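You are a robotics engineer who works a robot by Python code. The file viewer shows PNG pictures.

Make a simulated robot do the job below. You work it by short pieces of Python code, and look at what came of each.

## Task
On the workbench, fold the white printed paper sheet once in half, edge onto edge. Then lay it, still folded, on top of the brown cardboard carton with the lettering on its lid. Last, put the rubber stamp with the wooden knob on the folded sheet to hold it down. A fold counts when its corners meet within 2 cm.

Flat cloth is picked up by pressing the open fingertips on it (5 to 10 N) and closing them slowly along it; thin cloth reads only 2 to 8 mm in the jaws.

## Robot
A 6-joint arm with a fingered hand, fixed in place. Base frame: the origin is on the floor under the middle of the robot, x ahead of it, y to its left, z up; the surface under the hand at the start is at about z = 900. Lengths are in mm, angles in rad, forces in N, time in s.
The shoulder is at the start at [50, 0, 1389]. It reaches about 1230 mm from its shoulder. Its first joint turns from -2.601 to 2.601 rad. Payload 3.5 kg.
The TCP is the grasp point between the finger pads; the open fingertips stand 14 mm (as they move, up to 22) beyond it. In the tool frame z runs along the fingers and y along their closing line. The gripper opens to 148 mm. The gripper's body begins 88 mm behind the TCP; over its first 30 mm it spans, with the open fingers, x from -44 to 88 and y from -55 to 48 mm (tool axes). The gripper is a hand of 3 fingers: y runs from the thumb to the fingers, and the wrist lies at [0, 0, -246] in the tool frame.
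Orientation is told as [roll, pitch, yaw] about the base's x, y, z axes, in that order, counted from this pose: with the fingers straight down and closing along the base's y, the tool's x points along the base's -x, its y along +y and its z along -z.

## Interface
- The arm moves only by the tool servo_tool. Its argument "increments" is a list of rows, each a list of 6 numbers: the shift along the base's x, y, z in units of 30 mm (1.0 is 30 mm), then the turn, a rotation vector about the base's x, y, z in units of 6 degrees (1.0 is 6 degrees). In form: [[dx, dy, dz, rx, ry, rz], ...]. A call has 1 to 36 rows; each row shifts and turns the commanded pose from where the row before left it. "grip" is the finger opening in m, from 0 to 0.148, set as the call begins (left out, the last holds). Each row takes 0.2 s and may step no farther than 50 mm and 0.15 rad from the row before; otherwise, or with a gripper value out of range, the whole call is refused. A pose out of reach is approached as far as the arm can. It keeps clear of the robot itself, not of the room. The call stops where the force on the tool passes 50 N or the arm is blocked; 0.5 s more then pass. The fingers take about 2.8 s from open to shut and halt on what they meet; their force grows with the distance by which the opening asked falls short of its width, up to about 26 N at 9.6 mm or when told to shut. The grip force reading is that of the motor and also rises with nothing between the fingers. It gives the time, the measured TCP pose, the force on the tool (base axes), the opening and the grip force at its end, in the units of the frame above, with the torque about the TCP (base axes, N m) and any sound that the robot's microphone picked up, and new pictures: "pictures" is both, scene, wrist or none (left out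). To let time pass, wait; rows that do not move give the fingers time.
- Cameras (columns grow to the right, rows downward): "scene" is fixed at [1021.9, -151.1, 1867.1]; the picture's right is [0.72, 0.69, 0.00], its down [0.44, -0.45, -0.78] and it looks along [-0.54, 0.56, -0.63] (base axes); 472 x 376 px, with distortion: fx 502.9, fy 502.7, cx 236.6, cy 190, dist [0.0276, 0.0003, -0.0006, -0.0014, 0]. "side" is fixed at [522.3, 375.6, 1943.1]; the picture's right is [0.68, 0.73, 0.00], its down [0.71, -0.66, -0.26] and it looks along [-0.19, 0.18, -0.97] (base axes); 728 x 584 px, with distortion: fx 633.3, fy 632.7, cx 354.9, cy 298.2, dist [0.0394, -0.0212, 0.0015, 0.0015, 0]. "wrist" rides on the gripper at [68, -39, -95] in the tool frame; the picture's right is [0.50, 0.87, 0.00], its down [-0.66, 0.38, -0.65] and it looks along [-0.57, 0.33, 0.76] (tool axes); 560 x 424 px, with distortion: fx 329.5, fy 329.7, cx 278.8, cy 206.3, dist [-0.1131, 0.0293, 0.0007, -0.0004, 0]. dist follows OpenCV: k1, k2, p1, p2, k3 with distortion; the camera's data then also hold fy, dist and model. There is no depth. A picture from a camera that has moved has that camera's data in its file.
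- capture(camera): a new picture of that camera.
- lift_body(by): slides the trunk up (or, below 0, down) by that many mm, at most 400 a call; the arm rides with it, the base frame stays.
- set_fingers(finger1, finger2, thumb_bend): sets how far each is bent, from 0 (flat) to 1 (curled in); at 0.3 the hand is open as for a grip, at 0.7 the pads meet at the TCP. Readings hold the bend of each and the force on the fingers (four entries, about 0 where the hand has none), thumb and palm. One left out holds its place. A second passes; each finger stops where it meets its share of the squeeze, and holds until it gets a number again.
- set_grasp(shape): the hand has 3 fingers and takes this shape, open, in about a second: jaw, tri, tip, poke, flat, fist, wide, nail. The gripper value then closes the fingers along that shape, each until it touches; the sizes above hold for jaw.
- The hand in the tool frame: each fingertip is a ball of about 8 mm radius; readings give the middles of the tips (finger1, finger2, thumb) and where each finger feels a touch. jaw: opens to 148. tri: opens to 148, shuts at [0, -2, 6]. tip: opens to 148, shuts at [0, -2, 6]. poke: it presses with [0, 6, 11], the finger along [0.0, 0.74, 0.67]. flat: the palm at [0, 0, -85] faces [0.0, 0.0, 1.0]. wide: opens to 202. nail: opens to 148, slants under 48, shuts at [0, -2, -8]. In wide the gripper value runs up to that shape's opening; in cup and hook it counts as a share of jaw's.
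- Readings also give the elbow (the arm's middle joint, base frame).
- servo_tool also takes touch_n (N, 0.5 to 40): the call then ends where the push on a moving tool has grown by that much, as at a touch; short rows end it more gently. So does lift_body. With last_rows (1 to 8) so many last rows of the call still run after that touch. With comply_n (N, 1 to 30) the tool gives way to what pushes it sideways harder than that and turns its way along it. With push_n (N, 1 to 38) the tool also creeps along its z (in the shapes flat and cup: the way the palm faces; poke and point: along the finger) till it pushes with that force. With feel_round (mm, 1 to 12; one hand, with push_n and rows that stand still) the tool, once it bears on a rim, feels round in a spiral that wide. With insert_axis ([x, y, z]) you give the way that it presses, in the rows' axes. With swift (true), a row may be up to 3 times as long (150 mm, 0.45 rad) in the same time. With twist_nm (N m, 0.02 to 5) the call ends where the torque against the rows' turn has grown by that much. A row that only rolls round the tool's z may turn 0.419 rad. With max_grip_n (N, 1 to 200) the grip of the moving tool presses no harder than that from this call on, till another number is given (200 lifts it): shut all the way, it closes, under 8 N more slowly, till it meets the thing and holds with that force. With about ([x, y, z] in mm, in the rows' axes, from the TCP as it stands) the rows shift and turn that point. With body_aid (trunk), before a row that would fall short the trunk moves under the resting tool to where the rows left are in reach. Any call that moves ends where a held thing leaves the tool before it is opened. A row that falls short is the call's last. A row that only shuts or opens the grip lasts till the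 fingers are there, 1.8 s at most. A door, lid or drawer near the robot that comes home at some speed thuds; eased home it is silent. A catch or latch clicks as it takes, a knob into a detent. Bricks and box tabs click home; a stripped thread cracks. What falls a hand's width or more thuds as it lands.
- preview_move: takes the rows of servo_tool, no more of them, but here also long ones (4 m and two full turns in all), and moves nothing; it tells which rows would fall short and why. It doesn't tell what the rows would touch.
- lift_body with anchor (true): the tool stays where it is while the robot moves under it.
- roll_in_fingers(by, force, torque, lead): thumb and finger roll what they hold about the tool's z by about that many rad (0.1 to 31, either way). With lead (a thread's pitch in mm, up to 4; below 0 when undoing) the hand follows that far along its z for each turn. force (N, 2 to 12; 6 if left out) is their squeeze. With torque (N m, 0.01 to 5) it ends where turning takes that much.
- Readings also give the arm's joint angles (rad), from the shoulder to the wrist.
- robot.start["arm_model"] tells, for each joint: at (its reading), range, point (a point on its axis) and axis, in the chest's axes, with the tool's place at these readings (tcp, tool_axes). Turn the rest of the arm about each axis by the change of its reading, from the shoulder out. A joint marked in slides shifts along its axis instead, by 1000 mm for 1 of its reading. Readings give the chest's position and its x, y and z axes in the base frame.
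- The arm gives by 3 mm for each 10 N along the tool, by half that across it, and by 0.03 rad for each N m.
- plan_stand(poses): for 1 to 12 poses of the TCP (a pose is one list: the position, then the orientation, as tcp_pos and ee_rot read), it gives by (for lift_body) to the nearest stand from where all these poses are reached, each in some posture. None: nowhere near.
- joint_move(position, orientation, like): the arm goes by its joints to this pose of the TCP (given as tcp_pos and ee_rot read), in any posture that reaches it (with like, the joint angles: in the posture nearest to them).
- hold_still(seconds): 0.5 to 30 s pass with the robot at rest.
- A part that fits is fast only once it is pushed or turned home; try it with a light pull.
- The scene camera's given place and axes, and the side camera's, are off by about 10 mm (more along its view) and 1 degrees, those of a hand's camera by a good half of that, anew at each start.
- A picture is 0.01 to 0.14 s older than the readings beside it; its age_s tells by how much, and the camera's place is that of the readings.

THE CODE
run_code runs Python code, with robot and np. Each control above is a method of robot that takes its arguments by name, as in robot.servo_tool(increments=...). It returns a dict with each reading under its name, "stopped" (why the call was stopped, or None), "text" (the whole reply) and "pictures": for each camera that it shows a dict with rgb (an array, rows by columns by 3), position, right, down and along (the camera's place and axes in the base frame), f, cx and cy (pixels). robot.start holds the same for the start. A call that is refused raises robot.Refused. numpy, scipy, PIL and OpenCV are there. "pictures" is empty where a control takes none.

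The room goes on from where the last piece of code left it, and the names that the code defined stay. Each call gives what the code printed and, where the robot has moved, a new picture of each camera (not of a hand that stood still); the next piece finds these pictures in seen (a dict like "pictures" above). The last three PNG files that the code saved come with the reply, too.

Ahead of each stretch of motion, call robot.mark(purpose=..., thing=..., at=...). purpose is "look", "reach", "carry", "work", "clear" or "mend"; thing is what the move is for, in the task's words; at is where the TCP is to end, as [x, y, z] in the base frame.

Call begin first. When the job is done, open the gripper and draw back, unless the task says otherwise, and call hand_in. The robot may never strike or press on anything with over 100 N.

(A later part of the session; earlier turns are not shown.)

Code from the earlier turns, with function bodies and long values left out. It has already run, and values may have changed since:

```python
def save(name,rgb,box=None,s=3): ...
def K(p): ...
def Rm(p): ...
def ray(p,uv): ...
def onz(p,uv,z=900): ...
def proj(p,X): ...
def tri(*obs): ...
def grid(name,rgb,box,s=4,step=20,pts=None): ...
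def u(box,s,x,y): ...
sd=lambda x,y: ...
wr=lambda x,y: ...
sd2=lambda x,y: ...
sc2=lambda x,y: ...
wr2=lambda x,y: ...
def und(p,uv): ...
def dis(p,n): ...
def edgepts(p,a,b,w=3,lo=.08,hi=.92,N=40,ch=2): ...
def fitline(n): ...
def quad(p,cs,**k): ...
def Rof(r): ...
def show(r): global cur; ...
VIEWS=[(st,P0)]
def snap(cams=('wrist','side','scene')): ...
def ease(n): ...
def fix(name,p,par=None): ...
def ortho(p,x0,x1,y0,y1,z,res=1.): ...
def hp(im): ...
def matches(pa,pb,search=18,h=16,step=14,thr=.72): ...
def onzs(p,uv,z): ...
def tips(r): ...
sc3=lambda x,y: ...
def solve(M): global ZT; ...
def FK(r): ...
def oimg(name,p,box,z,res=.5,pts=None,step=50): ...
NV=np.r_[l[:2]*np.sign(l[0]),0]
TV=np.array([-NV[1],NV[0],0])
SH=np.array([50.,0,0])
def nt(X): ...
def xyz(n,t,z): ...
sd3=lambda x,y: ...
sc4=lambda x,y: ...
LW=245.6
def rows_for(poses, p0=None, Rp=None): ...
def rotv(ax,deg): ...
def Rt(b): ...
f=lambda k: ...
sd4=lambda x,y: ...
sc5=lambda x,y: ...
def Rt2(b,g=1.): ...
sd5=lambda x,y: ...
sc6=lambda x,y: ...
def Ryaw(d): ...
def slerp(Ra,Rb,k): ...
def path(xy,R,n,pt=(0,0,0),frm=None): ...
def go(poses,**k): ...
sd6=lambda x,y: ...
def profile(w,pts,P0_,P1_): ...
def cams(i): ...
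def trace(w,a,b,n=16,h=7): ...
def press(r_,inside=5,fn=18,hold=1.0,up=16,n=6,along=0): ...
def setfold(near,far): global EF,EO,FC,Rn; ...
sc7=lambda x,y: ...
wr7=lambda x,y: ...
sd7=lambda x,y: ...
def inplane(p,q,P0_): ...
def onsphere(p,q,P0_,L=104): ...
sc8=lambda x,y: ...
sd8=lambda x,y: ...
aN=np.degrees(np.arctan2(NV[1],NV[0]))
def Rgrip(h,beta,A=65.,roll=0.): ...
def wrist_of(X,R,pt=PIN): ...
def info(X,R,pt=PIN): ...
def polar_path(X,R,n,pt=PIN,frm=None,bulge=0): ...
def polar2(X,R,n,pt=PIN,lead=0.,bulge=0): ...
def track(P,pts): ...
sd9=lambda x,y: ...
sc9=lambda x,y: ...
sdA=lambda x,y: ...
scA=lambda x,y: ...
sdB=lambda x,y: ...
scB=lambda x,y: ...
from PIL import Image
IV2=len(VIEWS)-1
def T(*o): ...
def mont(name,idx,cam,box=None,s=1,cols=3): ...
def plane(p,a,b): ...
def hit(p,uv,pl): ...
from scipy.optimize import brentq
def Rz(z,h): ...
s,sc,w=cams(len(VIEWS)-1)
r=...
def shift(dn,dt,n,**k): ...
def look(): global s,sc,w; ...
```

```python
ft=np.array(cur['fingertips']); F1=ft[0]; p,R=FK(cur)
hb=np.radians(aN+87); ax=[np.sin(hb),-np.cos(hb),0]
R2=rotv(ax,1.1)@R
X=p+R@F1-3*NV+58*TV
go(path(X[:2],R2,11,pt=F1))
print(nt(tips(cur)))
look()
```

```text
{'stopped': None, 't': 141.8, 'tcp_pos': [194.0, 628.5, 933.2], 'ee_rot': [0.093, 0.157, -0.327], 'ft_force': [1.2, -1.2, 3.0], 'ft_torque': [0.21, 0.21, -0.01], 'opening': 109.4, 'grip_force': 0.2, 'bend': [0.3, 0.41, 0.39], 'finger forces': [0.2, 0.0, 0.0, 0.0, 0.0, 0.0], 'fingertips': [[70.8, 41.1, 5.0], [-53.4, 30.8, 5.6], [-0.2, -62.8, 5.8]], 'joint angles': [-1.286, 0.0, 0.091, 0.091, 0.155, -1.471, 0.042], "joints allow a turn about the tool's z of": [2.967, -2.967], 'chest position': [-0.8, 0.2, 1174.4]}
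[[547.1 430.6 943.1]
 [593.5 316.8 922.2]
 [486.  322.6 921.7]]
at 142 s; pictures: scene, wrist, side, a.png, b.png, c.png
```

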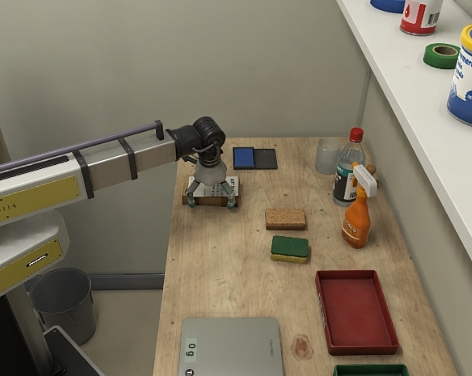

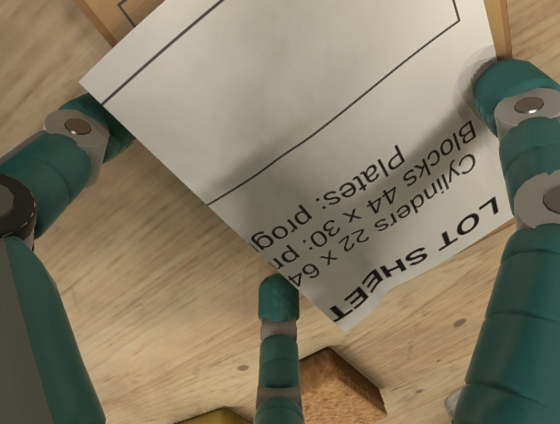

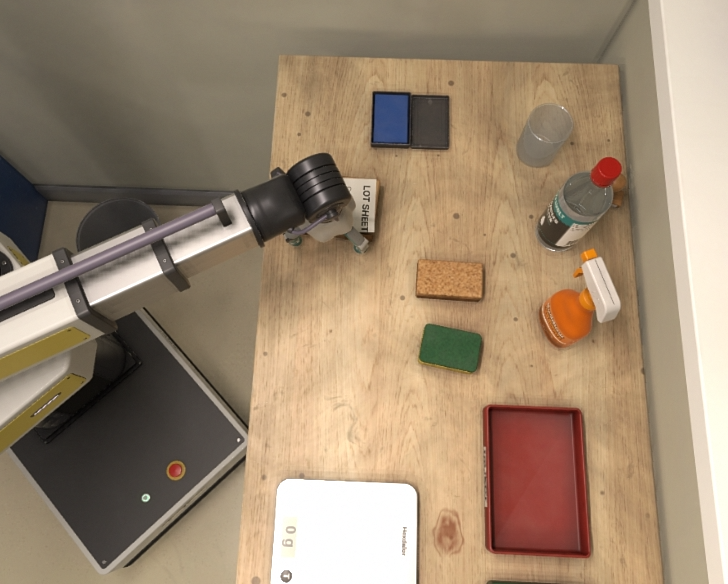

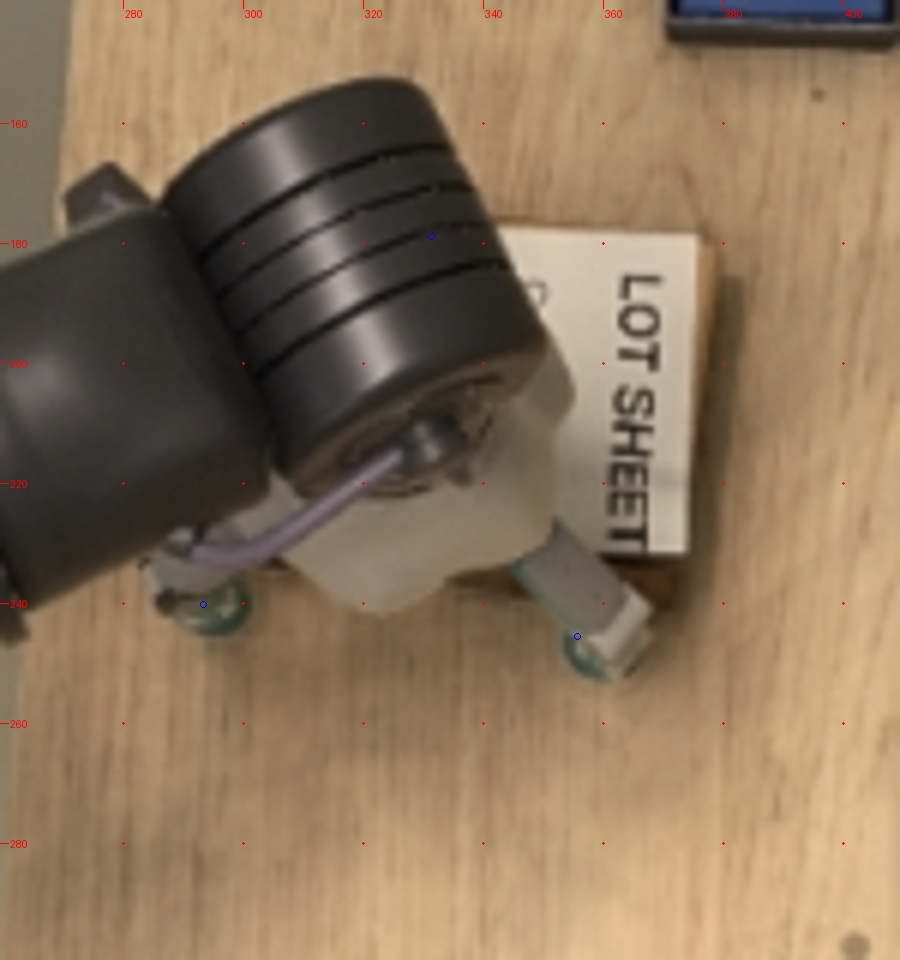

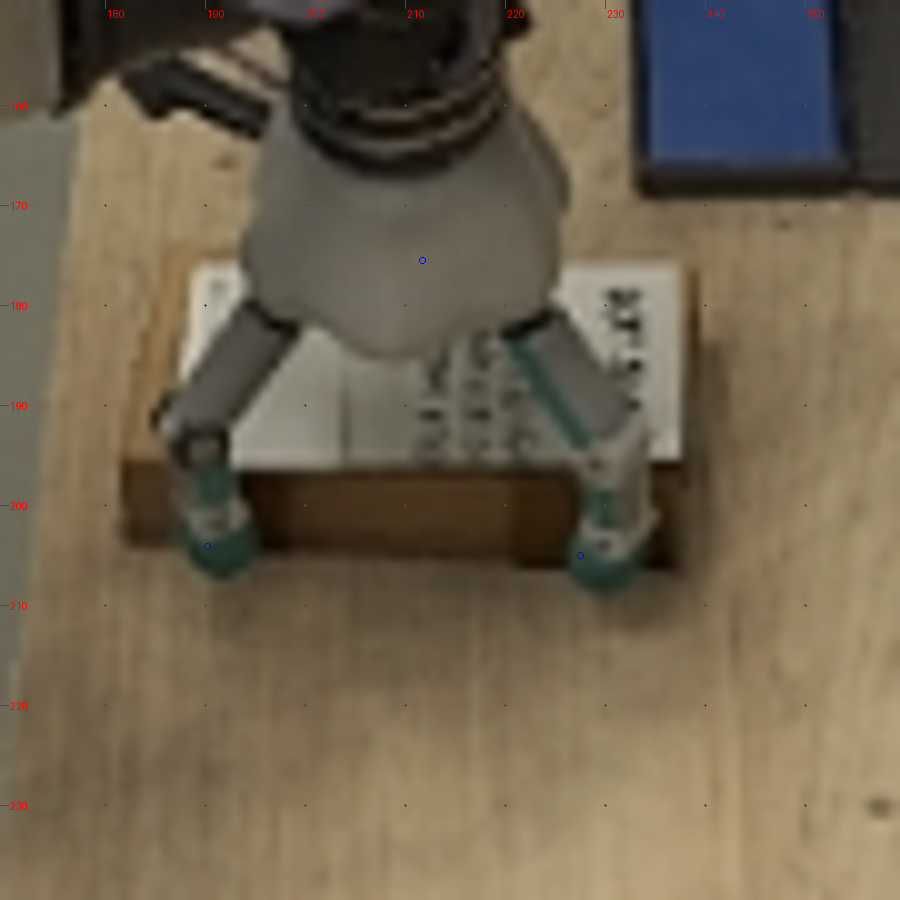

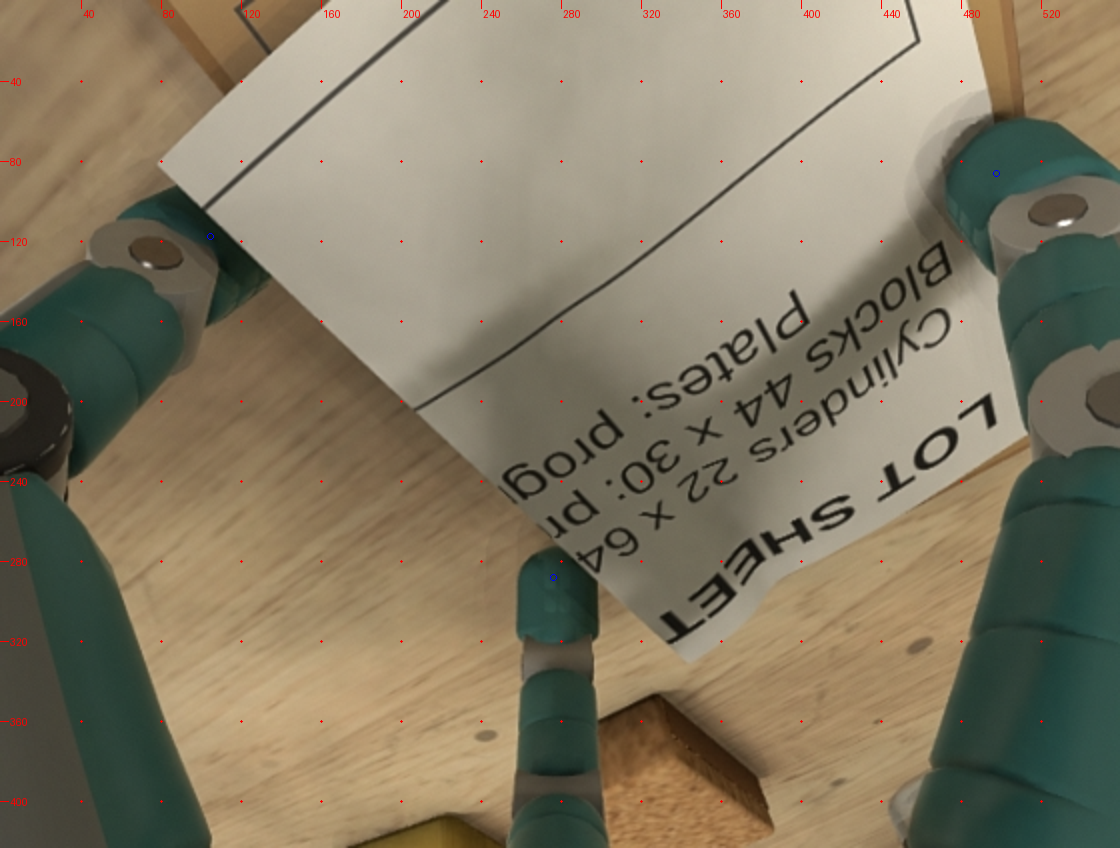

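```python
# shelf: back edge against the wall, front edge
s0,sc0,w0=cams(IV2)
def onn(p,uv,n):
    o,d=ray(p,uv); return o+d*(n-(o-SH)@NV)/(d@NV)
grid('a.png',sc0['rgb'],(320,0,472,140),7,20)
print('back',[nt(onn(sc0,uv,1085)) for uv in [(454,0),(471,17)]])
for z in (1350,1400,1450,1500):
    print(z,[nt(onz(sc0,uv,z)) for uv in [(343,0),(471,237)]],[nt(onz(s0,uv,z)) for uv in [(660,0),(722,583)]])
# finger geometry from the wrist camera (tool frame)
def totool(i,uv,x0):
    r=VIEWS[i][0]; wv=cams(i)[2]; p,R=FK(r); o,d=ray(wv,uv); o=R.T@(o-p); d=R.T@d; return o+d*(x0-o[0])/d[0]
print('bend .56',VIEWS[IV2][0]['fingertips'][2],[totool(IV2,uv,9) for uv in [(163.5,160),(48,199),(0,424),(112,424)]])
i=len(VIEWS)-2
print(VIEWS[i][0]['fingertips'][2],[totool(i,uv,9) for uv in [(84,129.5),(-3,203)]])
```

```text
back [array([1085. ,  314. , 1504.3]), array([1085. ,  217.2, 1502.4])]
1350 [array([ 955.6,  784.5, 1350. ]), array([ 946.2, -259.8, 1350. ])] [array([ 924.9,  458.2, 1350. ]), array([ 918.8, -142. , 1350. ])]
1400 [array([ 919.4,  632.7, 1400. ]), array([ 910.9, -310.7, 1400. ])] [array([ 897.6,  413.4, 1400. ]), array([ 892. , -136.2, 1400. ])]
1450 [array([ 883.2,  481. , 1450. ]), array([ 875.6, -361.6, 1450. ])] [array([ 870.2,  368.6, 1450. ]), array([ 865.2, -130.5, 1450. ])]
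1500 [array([ 847. ,  329.2, 1500. ]), array([ 840.3, -412.5, 1500. ])] [array([ 842.9,  323.8, 1500. ]), array([ 838.3, -124.7, 1500. ])]
bend .56 [0.5, -33.6, 6.0] [array([  9. , -39.8, -15.3]), array([  9. , -57.2, -42.6]), array([  9. , -44.7, -81.2]), array([  9. , -31.1, -78.8])]
[-0.1, -61.6, 5.6] [array([  9. , -63. , -14.8]), array([  9. , -65.9, -46.7])]
at 142 s; pictures: a.png
```

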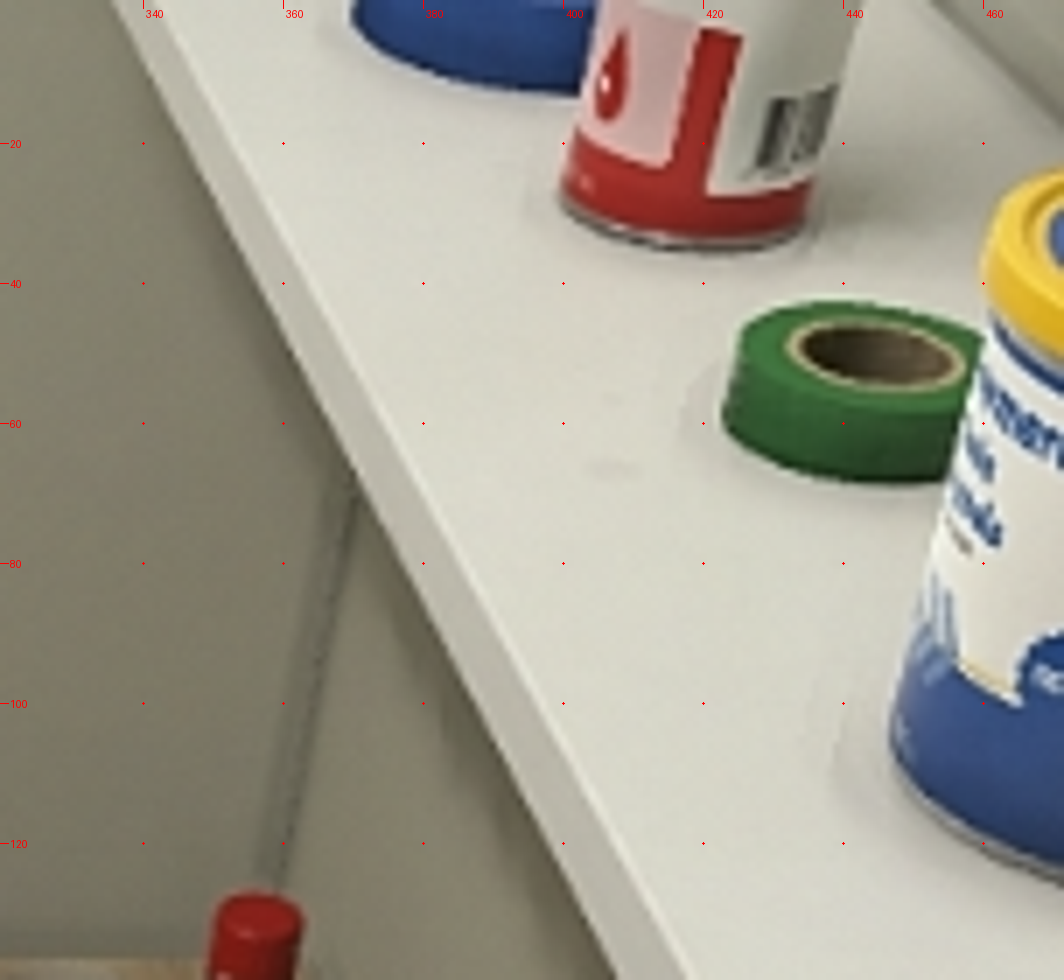

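```python
KN=xyz(1030.5,434,961)
def hand_pts(rt):
    P=[]
    rk=57+(rt-33.6)*0.31; rd=39.8+(rt-33.6)*0.83
    for az in (30,150,-90):
        e=np.array([np.cos(np.radians(az)),np.sin(np.radians(az)),0]); Z=np.array([0,0,1.])
        ch=[33*e-90*Z,rk*e-44*Z,rd*e-15*Z,rt*e+6*Z]
        for (a,b,r_) in zip(ch[:-1],ch[1:],(13,11,10)):
            P+=[(*(a+(b-a)*k),r_,'f%d'%az) for k in np.linspace(0,1,5)]
    for z in np.arange(-88,-137,-8):
        for az in range(0,360,20): P.append((40*np.cos(np.radians(az)),40*np.sin(np.radians(az)),z,10,'palm'))
    for z in np.arange(-140,-230,-15): P.append((0,0,z,45,'neck'))
    P.append((0,0,-246,65,'wrist'))
    for k in np.linspace(0,1,4): P.append((35+40*k,-20-23*k,-125+22*k,20,'cam'))
    return np.array([p[:4] for p in P],float),[p[4] for p in P]
def cyl(Q,c,prof):
    r=np.hypot(Q[:,0]-c[0],Q[:,1]-c[1]); zs=np.linspace(prof[0][0],prof[-1][0],60); rs=np.interp(zs,[p[0] for p in prof],[p[1] for p in prof])
    return np.min(np.hypot(np.maximum(r[:,None]-rs,0),Q[:,2:3]-zs),axis=1)
def clear(p,R,rt):
    H,nm=hand_pts(rt); Q=nt(p+H[:,:3]@R.T); r=H[:,3]
    wv=p-LW*R[:,2]; u_=(wv-SH)*[1,1,0]; u_/=np.linalg.norm(u_)
    A=nt(np.array([wv-u_*k for k in range(40,400,30)])); Q=np.r_[Q,A]; r=np.r_[r,np.full(len(A),65.)]; nm=nm+['arm']*len(A)
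    out={}
    for name,d in dict(bottle=cyl(Q,(943,362),[(900,38),(1070,38),(1115,16),(1147,16)]),glass=cyl(Q,(914,523),[(900,33),(998,37)]),wall=1078-Q[:,0],table=Q[:,2]-900).items():
        d=d-r; i=np.argmin(d); out[name]=(round(d[i]),nm[i])
    return out
for h,b in [(-5,36),(-10,38),(-13,40),(-16,42),(-20,46),(-10,42),(-15,45)]:
    for A in (30,0,60,-30):
        R=Rgrip(h,b,A=A); p=KN-R@np.array([0,0,3.])
        print(h,b,A,info(p,R,np.zeros(3))[1:],clear(p,R,36))
```

```text
-5 36 30 (991, 60) {'bottle': (-9, 'f150'), 'glass': (26, 'f-90'), 'wall': (7, 'f30'), 'table': (38, 'f150')}
-5 36 0 (991, 60) {'bottle': (-8, 'palm'), 'glass': (28, 'palm'), 'wall': (12, 'f30'), 'table': (30, 'f150')}
-5 36 60 (991, 60) {'bottle': (-8, 'palm'), 'glass': (26, 'f-90'), 'wall': (9, 'f30'), 'table': (30, 'f-90')}
-5 36 -30 (991, 60) {'bottle': (-8, 'palm'), 'glass': (28, 'palm'), 'wall': (19, 'f-90'), 'table': (27, 'f150')}
-10 38 30 (993, 61) {'bottle': (-9, 'f150'), 'glass': (23, 'palm'), 'wall': (8, 'f30'), 'table': (38, 'f150')}
-10 38 0 (993, 61) {'bottle': (-1, 'palm'), 'glass': (22, 'palm'), 'wall': (15, 'f30'), 'table': (29, 'f150')}
-10 38 60 (993, 61) {'bottle': (-1, 'palm'), 'glass': (22, 'f-90'), 'wall': (8, 'f30'), 'table': (29, 'f-90')}
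-10 38 -30 (993, 61) {'bottle': (-2, 'palm'), 'glass': (23, 'palm'), 'wall': (16, 'f-90'), 'table': (26, 'f150')}
-13 40 30 (993, 61) {'bottle': (-8, 'f150'), 'glass': (18, 'palm'), 'wall': (9, 'f30'), 'table': (37, 'f150')}
-13 40 0 (993, 61) {'bottle': (3, 'palm'), 'glass': (18, 'palm'), 'wall': (16, 'f30'), 'table': (29, 'f150')}
-13 40 60 (993, 61) {'bottle': (-1, 'f150'), 'glass': (18, 'palm'), 'wall': (8, 'f30'), 'table': (29, 'f-90')}
-13 40 -30 (993, 61) {'bottle': (2, 'palm'), 'glass': (18, 'palm'), 'wall': (15, 'f-90'), 'table': (26, 'f150')}
-16 42 30 (994, 62) {'bottle': (-6, 'f150'), 'glass': (13, 'palm'), 'wall': (10, 'f30'), 'table': (37, 'f150')}
-16 42 0 (994, 62) {'bottle': (6, 'palm'), 'glass': (14, 'palm'), 'wall': (18, 'f30'), 'table': (28, 'f150')}
-16 42 60 (994, 62) {'bottle': (-3, 'f150'), 'glass': (14, 'palm'), 'wall': (8, 'f30'), 'table': (28, 'f-90')}
-16 42 -30 (994, 62) {'bottle': (5, 'palm'), 'glass': (13, 'palm'), 'wall': (14, 'f-90'), 'table': (25, 'f150')}
-20 46 30 (994, 62) {'bottle': (-3, 'f150'), 'glass': (5, 'palm'), 'wall': (12, 'f30'), 'table': (36, 'f150')}
-20 46 0 (994, 62) {'bottle': (10, 'palm'), 'glass': (5, 'palm'), 'wall': (21, 'f30'), 'table': (26, 'f150')}
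-20 46 60 (994, 62) {'bottle': (-4, 'f150'), 'glass': (5, 'palm'), 'wall': (9, 'f30'), 'table': (26, 'f-90')}
-20 46 -30 (994, 62) {'bottle': (10, 'palm'), 'glass': (5, 'palm'), 'wall': (13, 'f-90'), 'table': (23, 'f150')}
-10 42 30 (983, 58) {'bottle': (-9, 'f150'), 'glass': (17, 'palm'), 'wall': (9, 'f30'), 'table': (37, 'f150')}
-10 42 0 (983, 58) {'bottle': (-1, 'palm'), 'glass': (17, 'palm'), 'wall': (16, 'f30'), 'table': (28, 'f150')}
-10 42 60 (983, 58) {'bottle': (-2, 'f150'), 'glass': (17, 'palm'), 'wall': (10, 'f30'), 'table': (28, 'f-90')}
-10 42 -30 (983, 58) {'bottle': (-2, 'palm'), 'glass': (17, 'palm'), 'wall': (17, 'f-90'), 'table': (25, 'f150')}
-15 45 30 (985, 59) {'bottle': (-7, 'f150'), 'glass': (9, 'palm'), 'wall': (11, 'f30'), 'table': (36, 'f150')}
-15 45 0 (985, 59) {'bottle': (5, 'palm'), 'glass': (10, 'palm'), 'wall': (19, 'f30'), 'table': (27, 'f150')}
-15 45 60 (985, 59) {'bottle': (-3, 'f150'), 'glass': (10, 'palm'), 'wall': (9, 'f30'), 'table': (27, 'f-90')}
-15 45 -30 (985, 59) {'bottle': (4, 'palm'), 'glass': (9, 'palm'), 'wall': (15, 'f-90'), 'table': (23, 'f150')}
at 142 s; pictures: none, as the robot has not moved
```

```python
from scipy.optimize import least_squares
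def fitcyl(obs,x0):
    def f(x):
        out=[]
        for p,uv in obs:
            o,d=ray(p,uv); o=nt(o)[:2]; d=np.array([d@NV,d@TV]); d/=np.linalg.norm(d)
            v=x[:2]-o; out.append(abs(v[0]*d[1]-v[1]*d[0])-x[2])
        return out
    r=least_squares(f,x0); return r.x,np.round(r.fun,1)
print('bottle',fitcyl([(w0,(330,92)),(w0,(378,119)),(w0,(397,130)),(w0,(296,130)),(w0,(318,144.5)),(s0,(537,222)),(s0,(558,193)),(s0,(572,247)),(s0,(598,220)),(sc0,(332.3,193)),(sc0,(336,167)),(sc0,(364.5,158))],[943,362,37]))
print('glass top',fitcyl([(w0,(405,58.5)),(w0,(434,3.5)),(s0,(529,115)),(s0,(569.5,133)),(sc0,(317.2,143)),(sc0,(340.6,146))],[914,523,35]))
def circ(c,r,z): a=np.radians(np.arange(0,360,12)); return np.array([xyz(c[0]+r*np.cos(k),c[1]+r*np.sin(k),z) for k in a])
def ell(i,a,b,z):
    p,R=FK(VIEWS[i][0]); k=np.radians(np.arange(0,360,10)); return p+np.c_[a*np.cos(k),b*np.sin(k),np.full(len(k),z)]@R.T
M=[]
for i,cam,box in [(IV2,0,(240,180,380,290)),(50,0,(270,140,380,230)),(50,1,(180,135,240,195)),(IV2,1,(160,125,240,190))]:
    c=cams(i)[cam]; pts=np.r_[proj(c,ell(i,44,48,-92)),proj(c,ell(i,44,48,-112)),proj(c,ell(i,30,30,-136))]
    grid('t.png',c['rgb'],box,700/(box[2]-box[0]),1000,pts=pts); M.append(Image.open('t.png').copy())
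im=Image.new('RGB',(1400,1300))
for k,m in enumerate(M): im.paste(m,(700*(k%2),600*(k//2)))
im.save('a.png')
```

```text
bottle (array([945.2, 366. ,  37.4]), array([ 1. ,  0.6,  0.4, -1. ,  0. , -1.7, -1.9,  1.8,  2.3,  0.1,  2. ,
       -3.7]))
glass top (array([914.7, 525.8,  36.9]), array([ 0.1,  0.3, -0. ,  0.4, -0.2, -0.5]))
at 142 s; pictures: t.png, a.png
```

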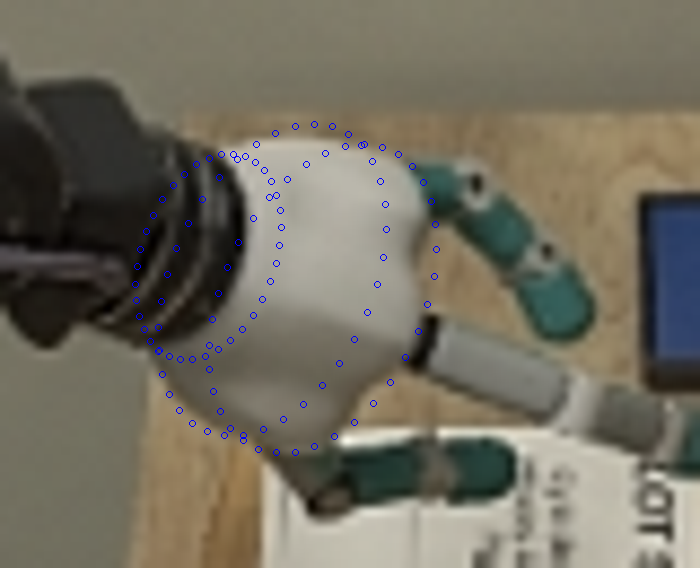

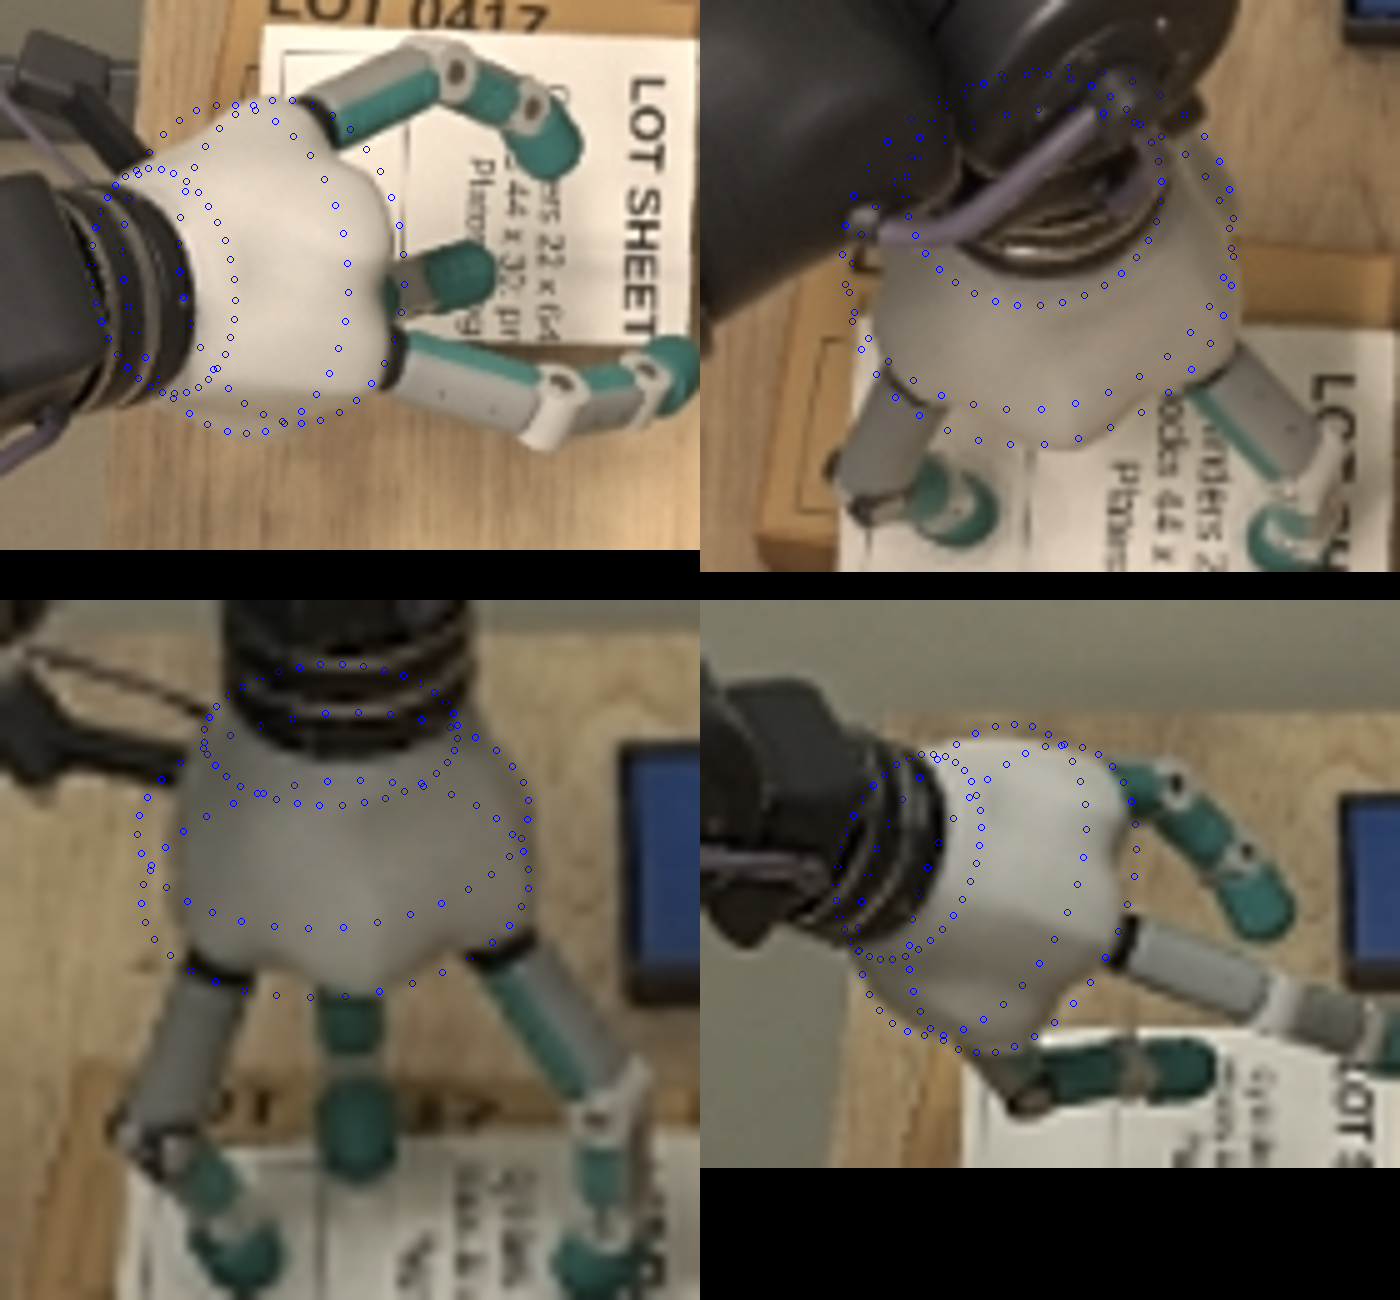

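```python
def hand_pts(rts):
    rts=np.broadcast_to(rts,3); P=[]
    for az,rt in zip((30,150,-90),rts):
        rk=57+(rt-33.6)*0.31; rd=39.8+(rt-33.6)*0.83
        e=np.array([np.cos(np.radians(az)),np.sin(np.radians(az)),0]); Z=np.array([0,0,1.])
        ch=[34*e-90*Z,rk*e-44*Z,rd*e-15*Z,rt*e+6*Z]
        for (a,b,r_) in zip(ch[:-1],ch[1:],(11,11,9.5)):
            P+=[(*(a+(b-a)*k),r_,'f%d'%az) for k in np.linspace(0,1,6)]
    for z,k in [(-90,1),(-98,1),(-106,1),(-114,1),(-122,.95),(-130,.87),(-138,.75)]:
        for az in range(0,360,10):
            r=k*(44+4*np.cos(np.radians(3*(az-30)))**2)-4
            P.append((r*np.cos(np.radians(az)),r*np.sin(np.radians(az)),z,4,'palm'))
    for z in np.arange(-145,-180,-10): P.append((0,0,z,36,'neck'))
    for z in np.arange(-190,-240,-15): P.append((0,0,z,52,'neck2'))
    P.append((0,0,-246,70,'wrist'))
    for k in np.linspace(0,1,4): P.append((35+40*k,-20-23*k,-125+22*k,12+8*k,'cam'))
    return np.array([p[:4] for p in P],float),[p[4] for p in P]
BOT=[944,364]; GL=[914.7,525]
def clear(p,R,rt):
    H,nm=hand_pts(rt); Q=nt(p+H[:,:3]@R.T); r=H[:,3]
    wv=p-LW*R[:,2]; u_=(wv-SH)*[1,1,0]; u_/=np.linalg.norm(u_)
    A=nt(np.array([wv-u_*k for k in range(40,400,30)])); Q=np.r_[Q,A]; r=np.r_[r,np.full(len(A),65.)]; nm=nm+['arm']*len(A)
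    out={}
    for name,d in dict(bottle=cyl(Q,BOT,[(900,38.5),(1065,38.5),(1115,17),(1147,17)]),glass=cyl(Q,GL,[(900,33),(998,37)]),wall=1078-Q[:,0]).items():
        d=d-r; i=np.argmin(d); out[name]=(round(d[i]),nm[i])
    return out
def beta_for(h,A,K,zk=5,rmax=994):
    return brentq(lambda b: np.linalg.norm((K-Rgrip(h,b,A=A)@np.array([0,0,zk+LW])-SH)[:2])-rmax,20,75)
for h in (-14,-17,-20,-23,-26):
    for A in (15,0,-15,-30,-45):
        b=beta_for(h,A,KN); R=Rgrip(h,b,A=A); p=KN-R@np.array([0,0,5.])
        print(h,round(b,1),A,clear(p,R,37))
print(robot.start['arm_model'])
```

```text
-14 40.0 15 {'bottle': (-1, 'f150'), 'glass': (22, 'palm'), 'wall': (13, 'f30')}
-14 40.0 0 {'bottle': (3, 'palm'), 'glass': (20, 'palm'), 'wall': (18, 'f30')}
-14 40.0 -15 {'bottle': (4, 'palm'), 'glass': (21, 'palm'), 'wall': (22, 'f-90')}
-14 40.0 -30 {'bottle': (6, 'palm'), 'glass': (24, 'palm'), 'wall': (16, 'f-90')}
-14 40.0 -45 {'bottle': (4, 'palm'), 'glass': (22, 'palm'), 'wall': (12, 'f-90')}
-17 42.5 15 {'bottle': (2, 'f150'), 'glass': (16, 'palm'), 'wall': (15, 'f30')}
-17 42.5 0 {'bottle': (6, 'palm'), 'glass': (15, 'palm'), 'wall': (20, 'f30')}
-17 42.5 -15 {'bottle': (7, 'palm'), 'glass': (16, 'palm'), 'wall': (20, 'f-90')}
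-17 42.5 -30 {'bottle': (9, 'palm'), 'glass': (19, 'palm'), 'wall': (15, 'f-90')}
-17 42.5 -45 {'bottle': (3, 'f30'), 'glass': (16, 'palm'), 'wall': (11, 'f-90')}
-20 45.8 15 {'bottle': (5, 'f150'), 'glass': (9, 'palm'), 'wall': (17, 'f30')}
-20 45.8 0 {'bottle': (10, 'palm'), 'glass': (8, 'palm'), 'wall': (23, 'f30')}
-20 45.8 -15 {'bottle': (12, 'palm'), 'glass': (10, 'palm'), 'wall': (19, 'f-90')}
-20 45.8 -30 {'bottle': (10, 'f30'), 'glass': (11, 'palm'), 'wall': (14, 'f-90')}
-20 45.8 -45 {'bottle': (1, 'f30'), 'glass': (9, 'palm'), 'wall': (11, 'f-90')}
-23 50.0 15 {'bottle': (9, 'f150'), 'glass': (0, 'palm'), 'wall': (20, 'f30')}
-23 50.0 0 {'bottle': (15, 'palm'), 'glass': (0, 'palm'), 'wall': (23, 'f-90')}
-23 50.0 -15 {'bottle': (18, 'palm'), 'glass': (2, 'palm'), 'wall': (18, 'f-90')}
-23 50.0 -30 {'bottle': (8, 'f30'), 'glass': (2, 'palm'), 'wall': (14, 'f-90')}
-23 50.0 -45 {'bottle': (-1, 'f30'), 'glass': (0, 'palm'), 'wall': (12, 'f-90')}
-26 55.9 15 {'bottle': (13, 'f150'), 'glass': (-4, 'palm'), 'wall': (23, 'f30')}
-26 55.9 0 {'bottle': (22, 'palm'), 'glass': (-4, 'palm'), 'wall': (21, 'f-90')}
-26 55.9 -15 {'bottle': (17, 'f30'), 'glass': (-4, 'palm'), 'wall': (17, 'f-90')}
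-26 55.9 -30 {'bottle': (6, 'f30'), 'glass': (-4, 'palm'), 'wall': (14, 'f-90')}
-26 55.9 -45 {'bottle': (-2, 'f30'), 'glass': (-4, 'palm'), 'wall': (13, 'f-90')}
{'at': [-1.17443, 0.0, 0.05463, 0.05463, 0.0, -1.5708, -0.39636], 'range': [[-2.56563, 2.56563], [0.0, 0.0], [0.0, 0.27925], [0.0, 0.27925], [-2.86234, 2.86234], [-2.00713, 2.00713], [-3.00197, 3.00197]], 'point': [[50.0, -0.2, -109.9], [50.0, -0.2, 0.1], [194.7, 345.4, 0.1], [223.5, 414.3, 0.1], [223.5, 414.3, 0.1], [262.1, 506.6, 0.1], [262.1, 506.6, -64.9]], 'axis': [[0.0, 0.0001, -1.0], [0.0, 0.0, 0.0], [0.3861, 0.9225, 0.0001], [0.3861, 0.9225, 0.0001], [0.3861, 0.9225, 0.0001], [0.9225, -0.3861, 0.0], [0.0, 0.0001, -1.0]], 'slides': [False, False, True, True, False, False, False], 'tcp': [262.1, 506.6, -245.5], 'tool_axes': [[-1.0, 0.0, 0.0], [0.0, 1.0, 0.0001], [0.0, 0.0001, -1.0]]}
at 142 s; pictures: none, as the robot has not moved
```

```python
def knobclear(p,R,rt,K):
    H,nm=hand_pts(rt); Q=nt(p+H[:,:3]@R.T); k=nt(K)
    d=np.where(Q[:,2]<k[2],np.hypot(Q[:,0]-k[0],Q[:,1]-k[1]),np.linalg.norm(Q-k,axis=1))-16.7-H[:,3]
    return round(d.min(),1)
for h in (-17.5,-18.5,-19.5):
    for A in (-10,-18,-25,-30):
        b=beta_for(h,A,KN,rmax=995); R=Rgrip(h,b,A=A); p=KN-R@np.array([0,0,5.])
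        print(h,round(b,1),A,clear(p,R,42),knobclear(p,R,42,KN))
def hba(R):
    b=np.degrees(np.arccos(-R[2,2])); h=np.degrees(np.arctan2(R[:,2]@TV,R[:,2]@NV))
    up=np.array([0,0,1.])@R; return h,b,np.degrees(np.arctan2(up[1],up[0]))
print(hba(FK(cur)[1]))
def swing(p0,R0_,h1,b1,A1,w1,n,fb=lambda k:k,fh=lambda k:k,bul=0):
    h0,b0,A0=hba(R0_); w0_=(p0-LW*R0_[:,2]-SH)[:2]; w1=(w1-SH)[:2]
    r0,r1=np.linalg.norm(w0_),np.linalg.norm(w1); a0,a1=np.arctan2(w0_[1],w0_[0]),np.arctan2(w1[1],w1[0]); out=[]
    for k in np.cumsum(ease(n)):
        r=r0+(r1-r0)*k; a=a0+(a1-a0)*k+np.radians(bul)*np.sin(np.pi*k)
        out.append((SH[:2]+r*np.array([np.cos(a),np.sin(a)]),np.array([0,0,-LW]),Rgrip(h0+(h1-h0)*fh(k),b0+(b1-b0)*fb(k),A=A0+(A1-A0)*k)))
    return out
hG,AG=-18.5,-22; bG=beta_for(hG,AG,KN,rmax=995); RG=Rgrip(hG,bG,A=AG); pG=KN-RG@np.array([0,0,5.]); wG=pG-LW*RG[:,2]
p,R=FK(cur); zH=wG[2]+130; print(nt(wG),zH-(p[2]-LW*R[2,2]))
P=swing(p,R,hG,bG,AG,wG,28,bul=1.5)
for xy,pt,R_ in P:
    q=np.r_[xy,zH]+LW*R_[:,2]; print(nt(q),clear(q,R_,42))
rows=rows_for(P); print(np.abs(np.array(rows)[:,:3]).max()*30,np.linalg.norm(np.array(rows)[:,3:],axis=1).max()*6)
print(robot.preview_move(increments=rows)['text'])
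```

```text
-17.5 42.6 -10 {'bottle': (7, 'palm'), 'glass': (15, 'palm'), 'wall': (20, 'f-90')} 5.6
-17.5 42.6 -18 {'bottle': (8, 'palm'), 'glass': (16, 'palm'), 'wall': (16, 'f-90')} 4.6
-17.5 42.6 -25 {'bottle': (10, 'palm'), 'glass': (18, 'palm'), 'wall': (13, 'f-90')} 4.2
-17.5 42.6 -30 {'bottle': (10, 'palm'), 'glass': (18, 'palm'), 'wall': (12, 'f-90')} 4.1
-18.5 43.6 -10 {'bottle': (9, 'palm'), 'glass': (13, 'palm'), 'wall': (19, 'f-90')} 5.2
-18.5 43.6 -18 {'bottle': (10, 'palm'), 'glass': (15, 'palm'), 'wall': (16, 'f-90')} 4.2
-18.5 43.6 -25 {'bottle': (11, 'palm'), 'glass': (16, 'palm'), 'wall': (13, 'f-90')} 3.6
-18.5 43.6 -30 {'bottle': (10, 'f30'), 'glass': (16, 'palm'), 'wall': (11, 'f-90')} 3.5
-19.5 44.7 -10 {'bottle': (10, 'palm'), 'glass': (11, 'palm'), 'wall': (19, 'f-90')} 4.7
-19.5 44.7 -18 {'bottle': (11, 'palm'), 'glass': (12, 'palm'), 'wall': (15, 'f-90')} 3.6
-19.5 44.7 -25 {'bottle': (13, 'palm'), 'glass': (14, 'palm'), 'wall': (13, 'f-90')} 3.1
-19.5 44.7 -30 {'bottle': (10, 'f30'), 'glass': (13, 'palm'), 'wall': (11, 'f-90')} 3.0
(np.float64(86.15523990065117), np.float64(10.443997381978235), np.float64(30.39738568332503))
[ 866.6  488.8 1142.5] 97.7806193979834
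[ 548.5  355.3 1031.4] {'bottle': (302, 'f150'), 'glass': (338, 'f150'), 'wall': (464, 'wrist')}
[ 556.9  362.7 1032. ] {'bottle': (296, 'f150'), 'glass': (327, 'f30'), 'wall': (458, 'wrist')}
[ 567.2  371.5 1032.7] {'bottle': (288, 'f150'), 'glass': (312, 'f30'), 'wall': (450, 'wrist')}
[ 579.3  381.3 1033.6] {'bottle': (279, 'f150'), 'glass': (295, 'f30'), 'wall': (442, 'wrist')}
[ 593.3  391.9 1034.7] {'bottle': (269, 'f150'), 'glass': (276, 'f30'), 'wall': (432, 'wrist')}
[ 609.   403.1 1036. ] {'bottle': (258, 'f150'), 'glass': (255, 'f30'), 'wall': (422, 'wrist')}
[ 626.4  414.6 1037.5] {'bottle': (247, 'f150'), 'glass': (233, 'f30'), 'wall': (411, 'wrist')}
[ 645.4  426.1 1039.2] {'bottle': (234, 'f150'), 'glass': (210, 'f30'), 'wall': (391, 'f30')}
[ 666.   437.2 1041.1] {'bottle': (217, 'f30'), 'glass': (187, 'f30'), 'wall': (367, 'f30')}
[ 687.9  447.6 1043.2] {'bottle': (197, 'f30'), 'glass': (163, 'f30'), 'wall': (343, 'f30')}
[ 711.   457.1 1045.5] {'bottle': (177, 'f30'), 'glass': (139, 'f30'), 'wall': (318, 'f30')}
[ 735.1  465.3 1048.1] {'bottle': (157, 'f30'), 'glass': (117, 'f30'), 'wall': (293, 'f30')}
[ 759.7  472.1 1050.8] {'bottle': (138, 'f30'), 'glass': (98, 'f30'), 'wall': (269, 'f30')}
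[ 784.8  477.3 1053.7] {'bottle': (119, 'f30'), 'glass': (82, 'f30'), 'wall': (243, 'f30')}
[ 809.9  480.8 1056.8] {'bottle': (102, 'f30'), 'glass': (73, 'f30'), 'wall': (218, 'f30')}
[ 834.7  482.6 1060. ] {'bottle': (85, 'f30'), 'glass': (70, 'f30'), 'wall': (194, 'f30')}
[ 859.   482.7 1063.3] {'bottle': (71, 'f30'), 'glass': (58, 'f-90'), 'wall': (171, 'f30')}
[ 882.4  481.3 1066.7] {'bottle': (59, 'f30'), 'glass': (56, 'f-90'), 'wall': (149, 'f30')}
[ 904.6  478.5 1070.1] {'bottle': (50, 'f30'), 'glass': (50, 'f150'), 'wall': (129, 'f30')}
[ 925.4  474.6 1073.5] {'bottle': (45, 'f30'), 'glass': (48, 'f150'), 'wall': (111, 'f30')}
[ 944.6  469.8 1076.8] {'bottle': (39, 'f30'), 'glass': (50, 'f150'), 'wall': (95, 'f30')}
[ 962.   464.5 1080. ] {'bottle': (35, 'f30'), 'glass': (54, 'f150'), 'wall': (80, 'f30')}
[ 977.6  458.9 1083.1] {'bottle': (34, 'f30'), 'glass': (61, 'f150'), 'wall': (68, 'f30')}
[ 991.3  453.2 1086. ] {'bottle': (34, 'f30'), 'glass': (69, 'f150'), 'wall': (57, 'f30')}
[1003.2  447.8 1088.7] {'bottle': (35, 'f30'), 'glass': (77, 'f150'), 'wall': (43, 'f-90')}
[1013.   442.9 1091. ] {'bottle': (34, 'palm'), 'glass': (82, 'f150'), 'wall': (31, 'f-90')}
[1021.1  438.6 1093. ] {'bottle': (33, 'palm'), 'glass': (86, 'f150'), 'wall': (22, 'f-90')}
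[1027.2  435.1 1094.6] {'bottle': (33, 'palm'), 'glass': (89, 'f150'), 'wall': (14, 'f-90')}
22.9108208947614 7.2782519323201385
every row is in reach
fingertips at the last pose, as now bent (base frame): [[546.0, 989.0, 1027.0], [449.0, 1004.0, 950.0], [475.0, 1090.0, 1007.0]]
at 142 s; pictures: scene, wrist, side
```

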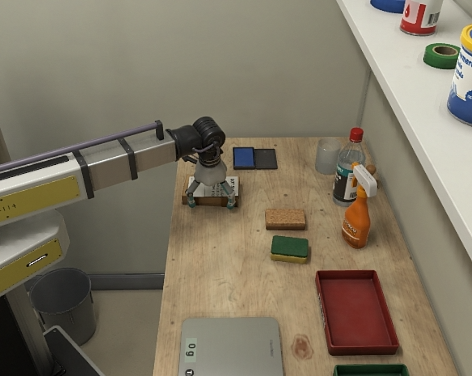

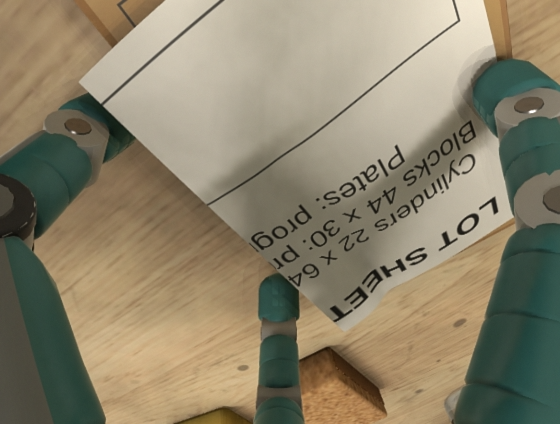

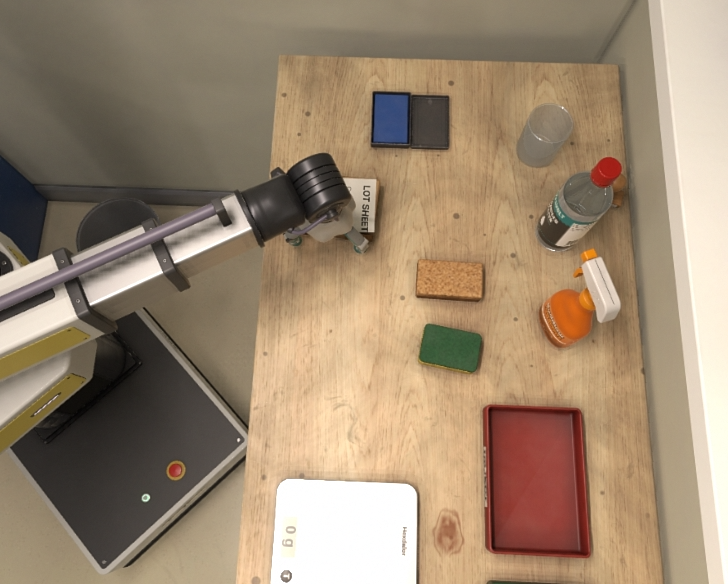

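```python
p,R=FK(cur); zw=p[2]-LW*R[2,2]; zH=wG[2]+118
robot.mark(purpose='clear',thing='folded paper sheet',at=[float(v) for v in p+[0,0,zH-zw]])
show(robot.set_fingers(finger2=0.35,thumb_bend=0.34))
def lift_to(z,**k):
    for _ in range(3):
        p,R=FK(cur); d=z-(p[2]-LW*R[2,2])
        r=show(robot.lift_body(by=float(d),**k))
        if not (r['stopped'] and 'held thing' in r['stopped']): break
        p,R=FK(cur)
        if abs(z-(p[2]-LW*R[2,2]))<4: break
lift_to(zH)
look()
```

```text
{'stopped': None, 't': 142.9, 'tcp_pos': [193.9, 628.2, 933.2], 'ee_rot': [0.093, 0.158, -0.328], 'ft_force': [0.9, -0.8, 3.3], 'mean force': [0.64, -0.48, 3.31], 'ft_torque': [0.22, 0.16, 0.01], 'opening': 120.8, 'grip_force': 0.0, 'bend': [0.3, 0.35, 0.34], 'finger forces': [0.1, 0.1, 0.0, 0.0, 0.0, 0.0], 'fingertips': [[70.8, 41.1, 5.0], [-63.0, 36.0, 6.7], [0.1, -75.1, 5.3]], 'joint angles': [-1.286, 0.0, 0.091, 0.089, 0.155, -1.471, 0.044], 'chest position': [-0.8, 0.1, 1174.4]}
{'stopped': None, 't': 144.4, 'tcp_pos': [193.9, 629.7, 1018.5], 'ee_rot': [0.087, 0.152, -0.326], 'ft_force': [0.4, -0.4, 0.3], 'ft_torque': [0.01, -0.02, 0.01], 'opening': 119.4, 'grip_force': 0.1, 'bend': [0.31, 0.35, 0.34], 'finger forces': [0.0, 0.1, 0.0, 0.0, 0.0, 0.0], 'fingertips': [[70.2, 39.9, 5.9], [-63.0, 36.0, 6.7], [0.1, -75.1, 5.3]], 'joint angles': [-1.292, 0.0, 0.091, 0.091, 0.148, -1.475, 0.045], 'chest position': [-0.1, -0.2, 1259.9]}
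at 144 s; pictures: scene, wrist, side, a.png, b.png, c.png
```

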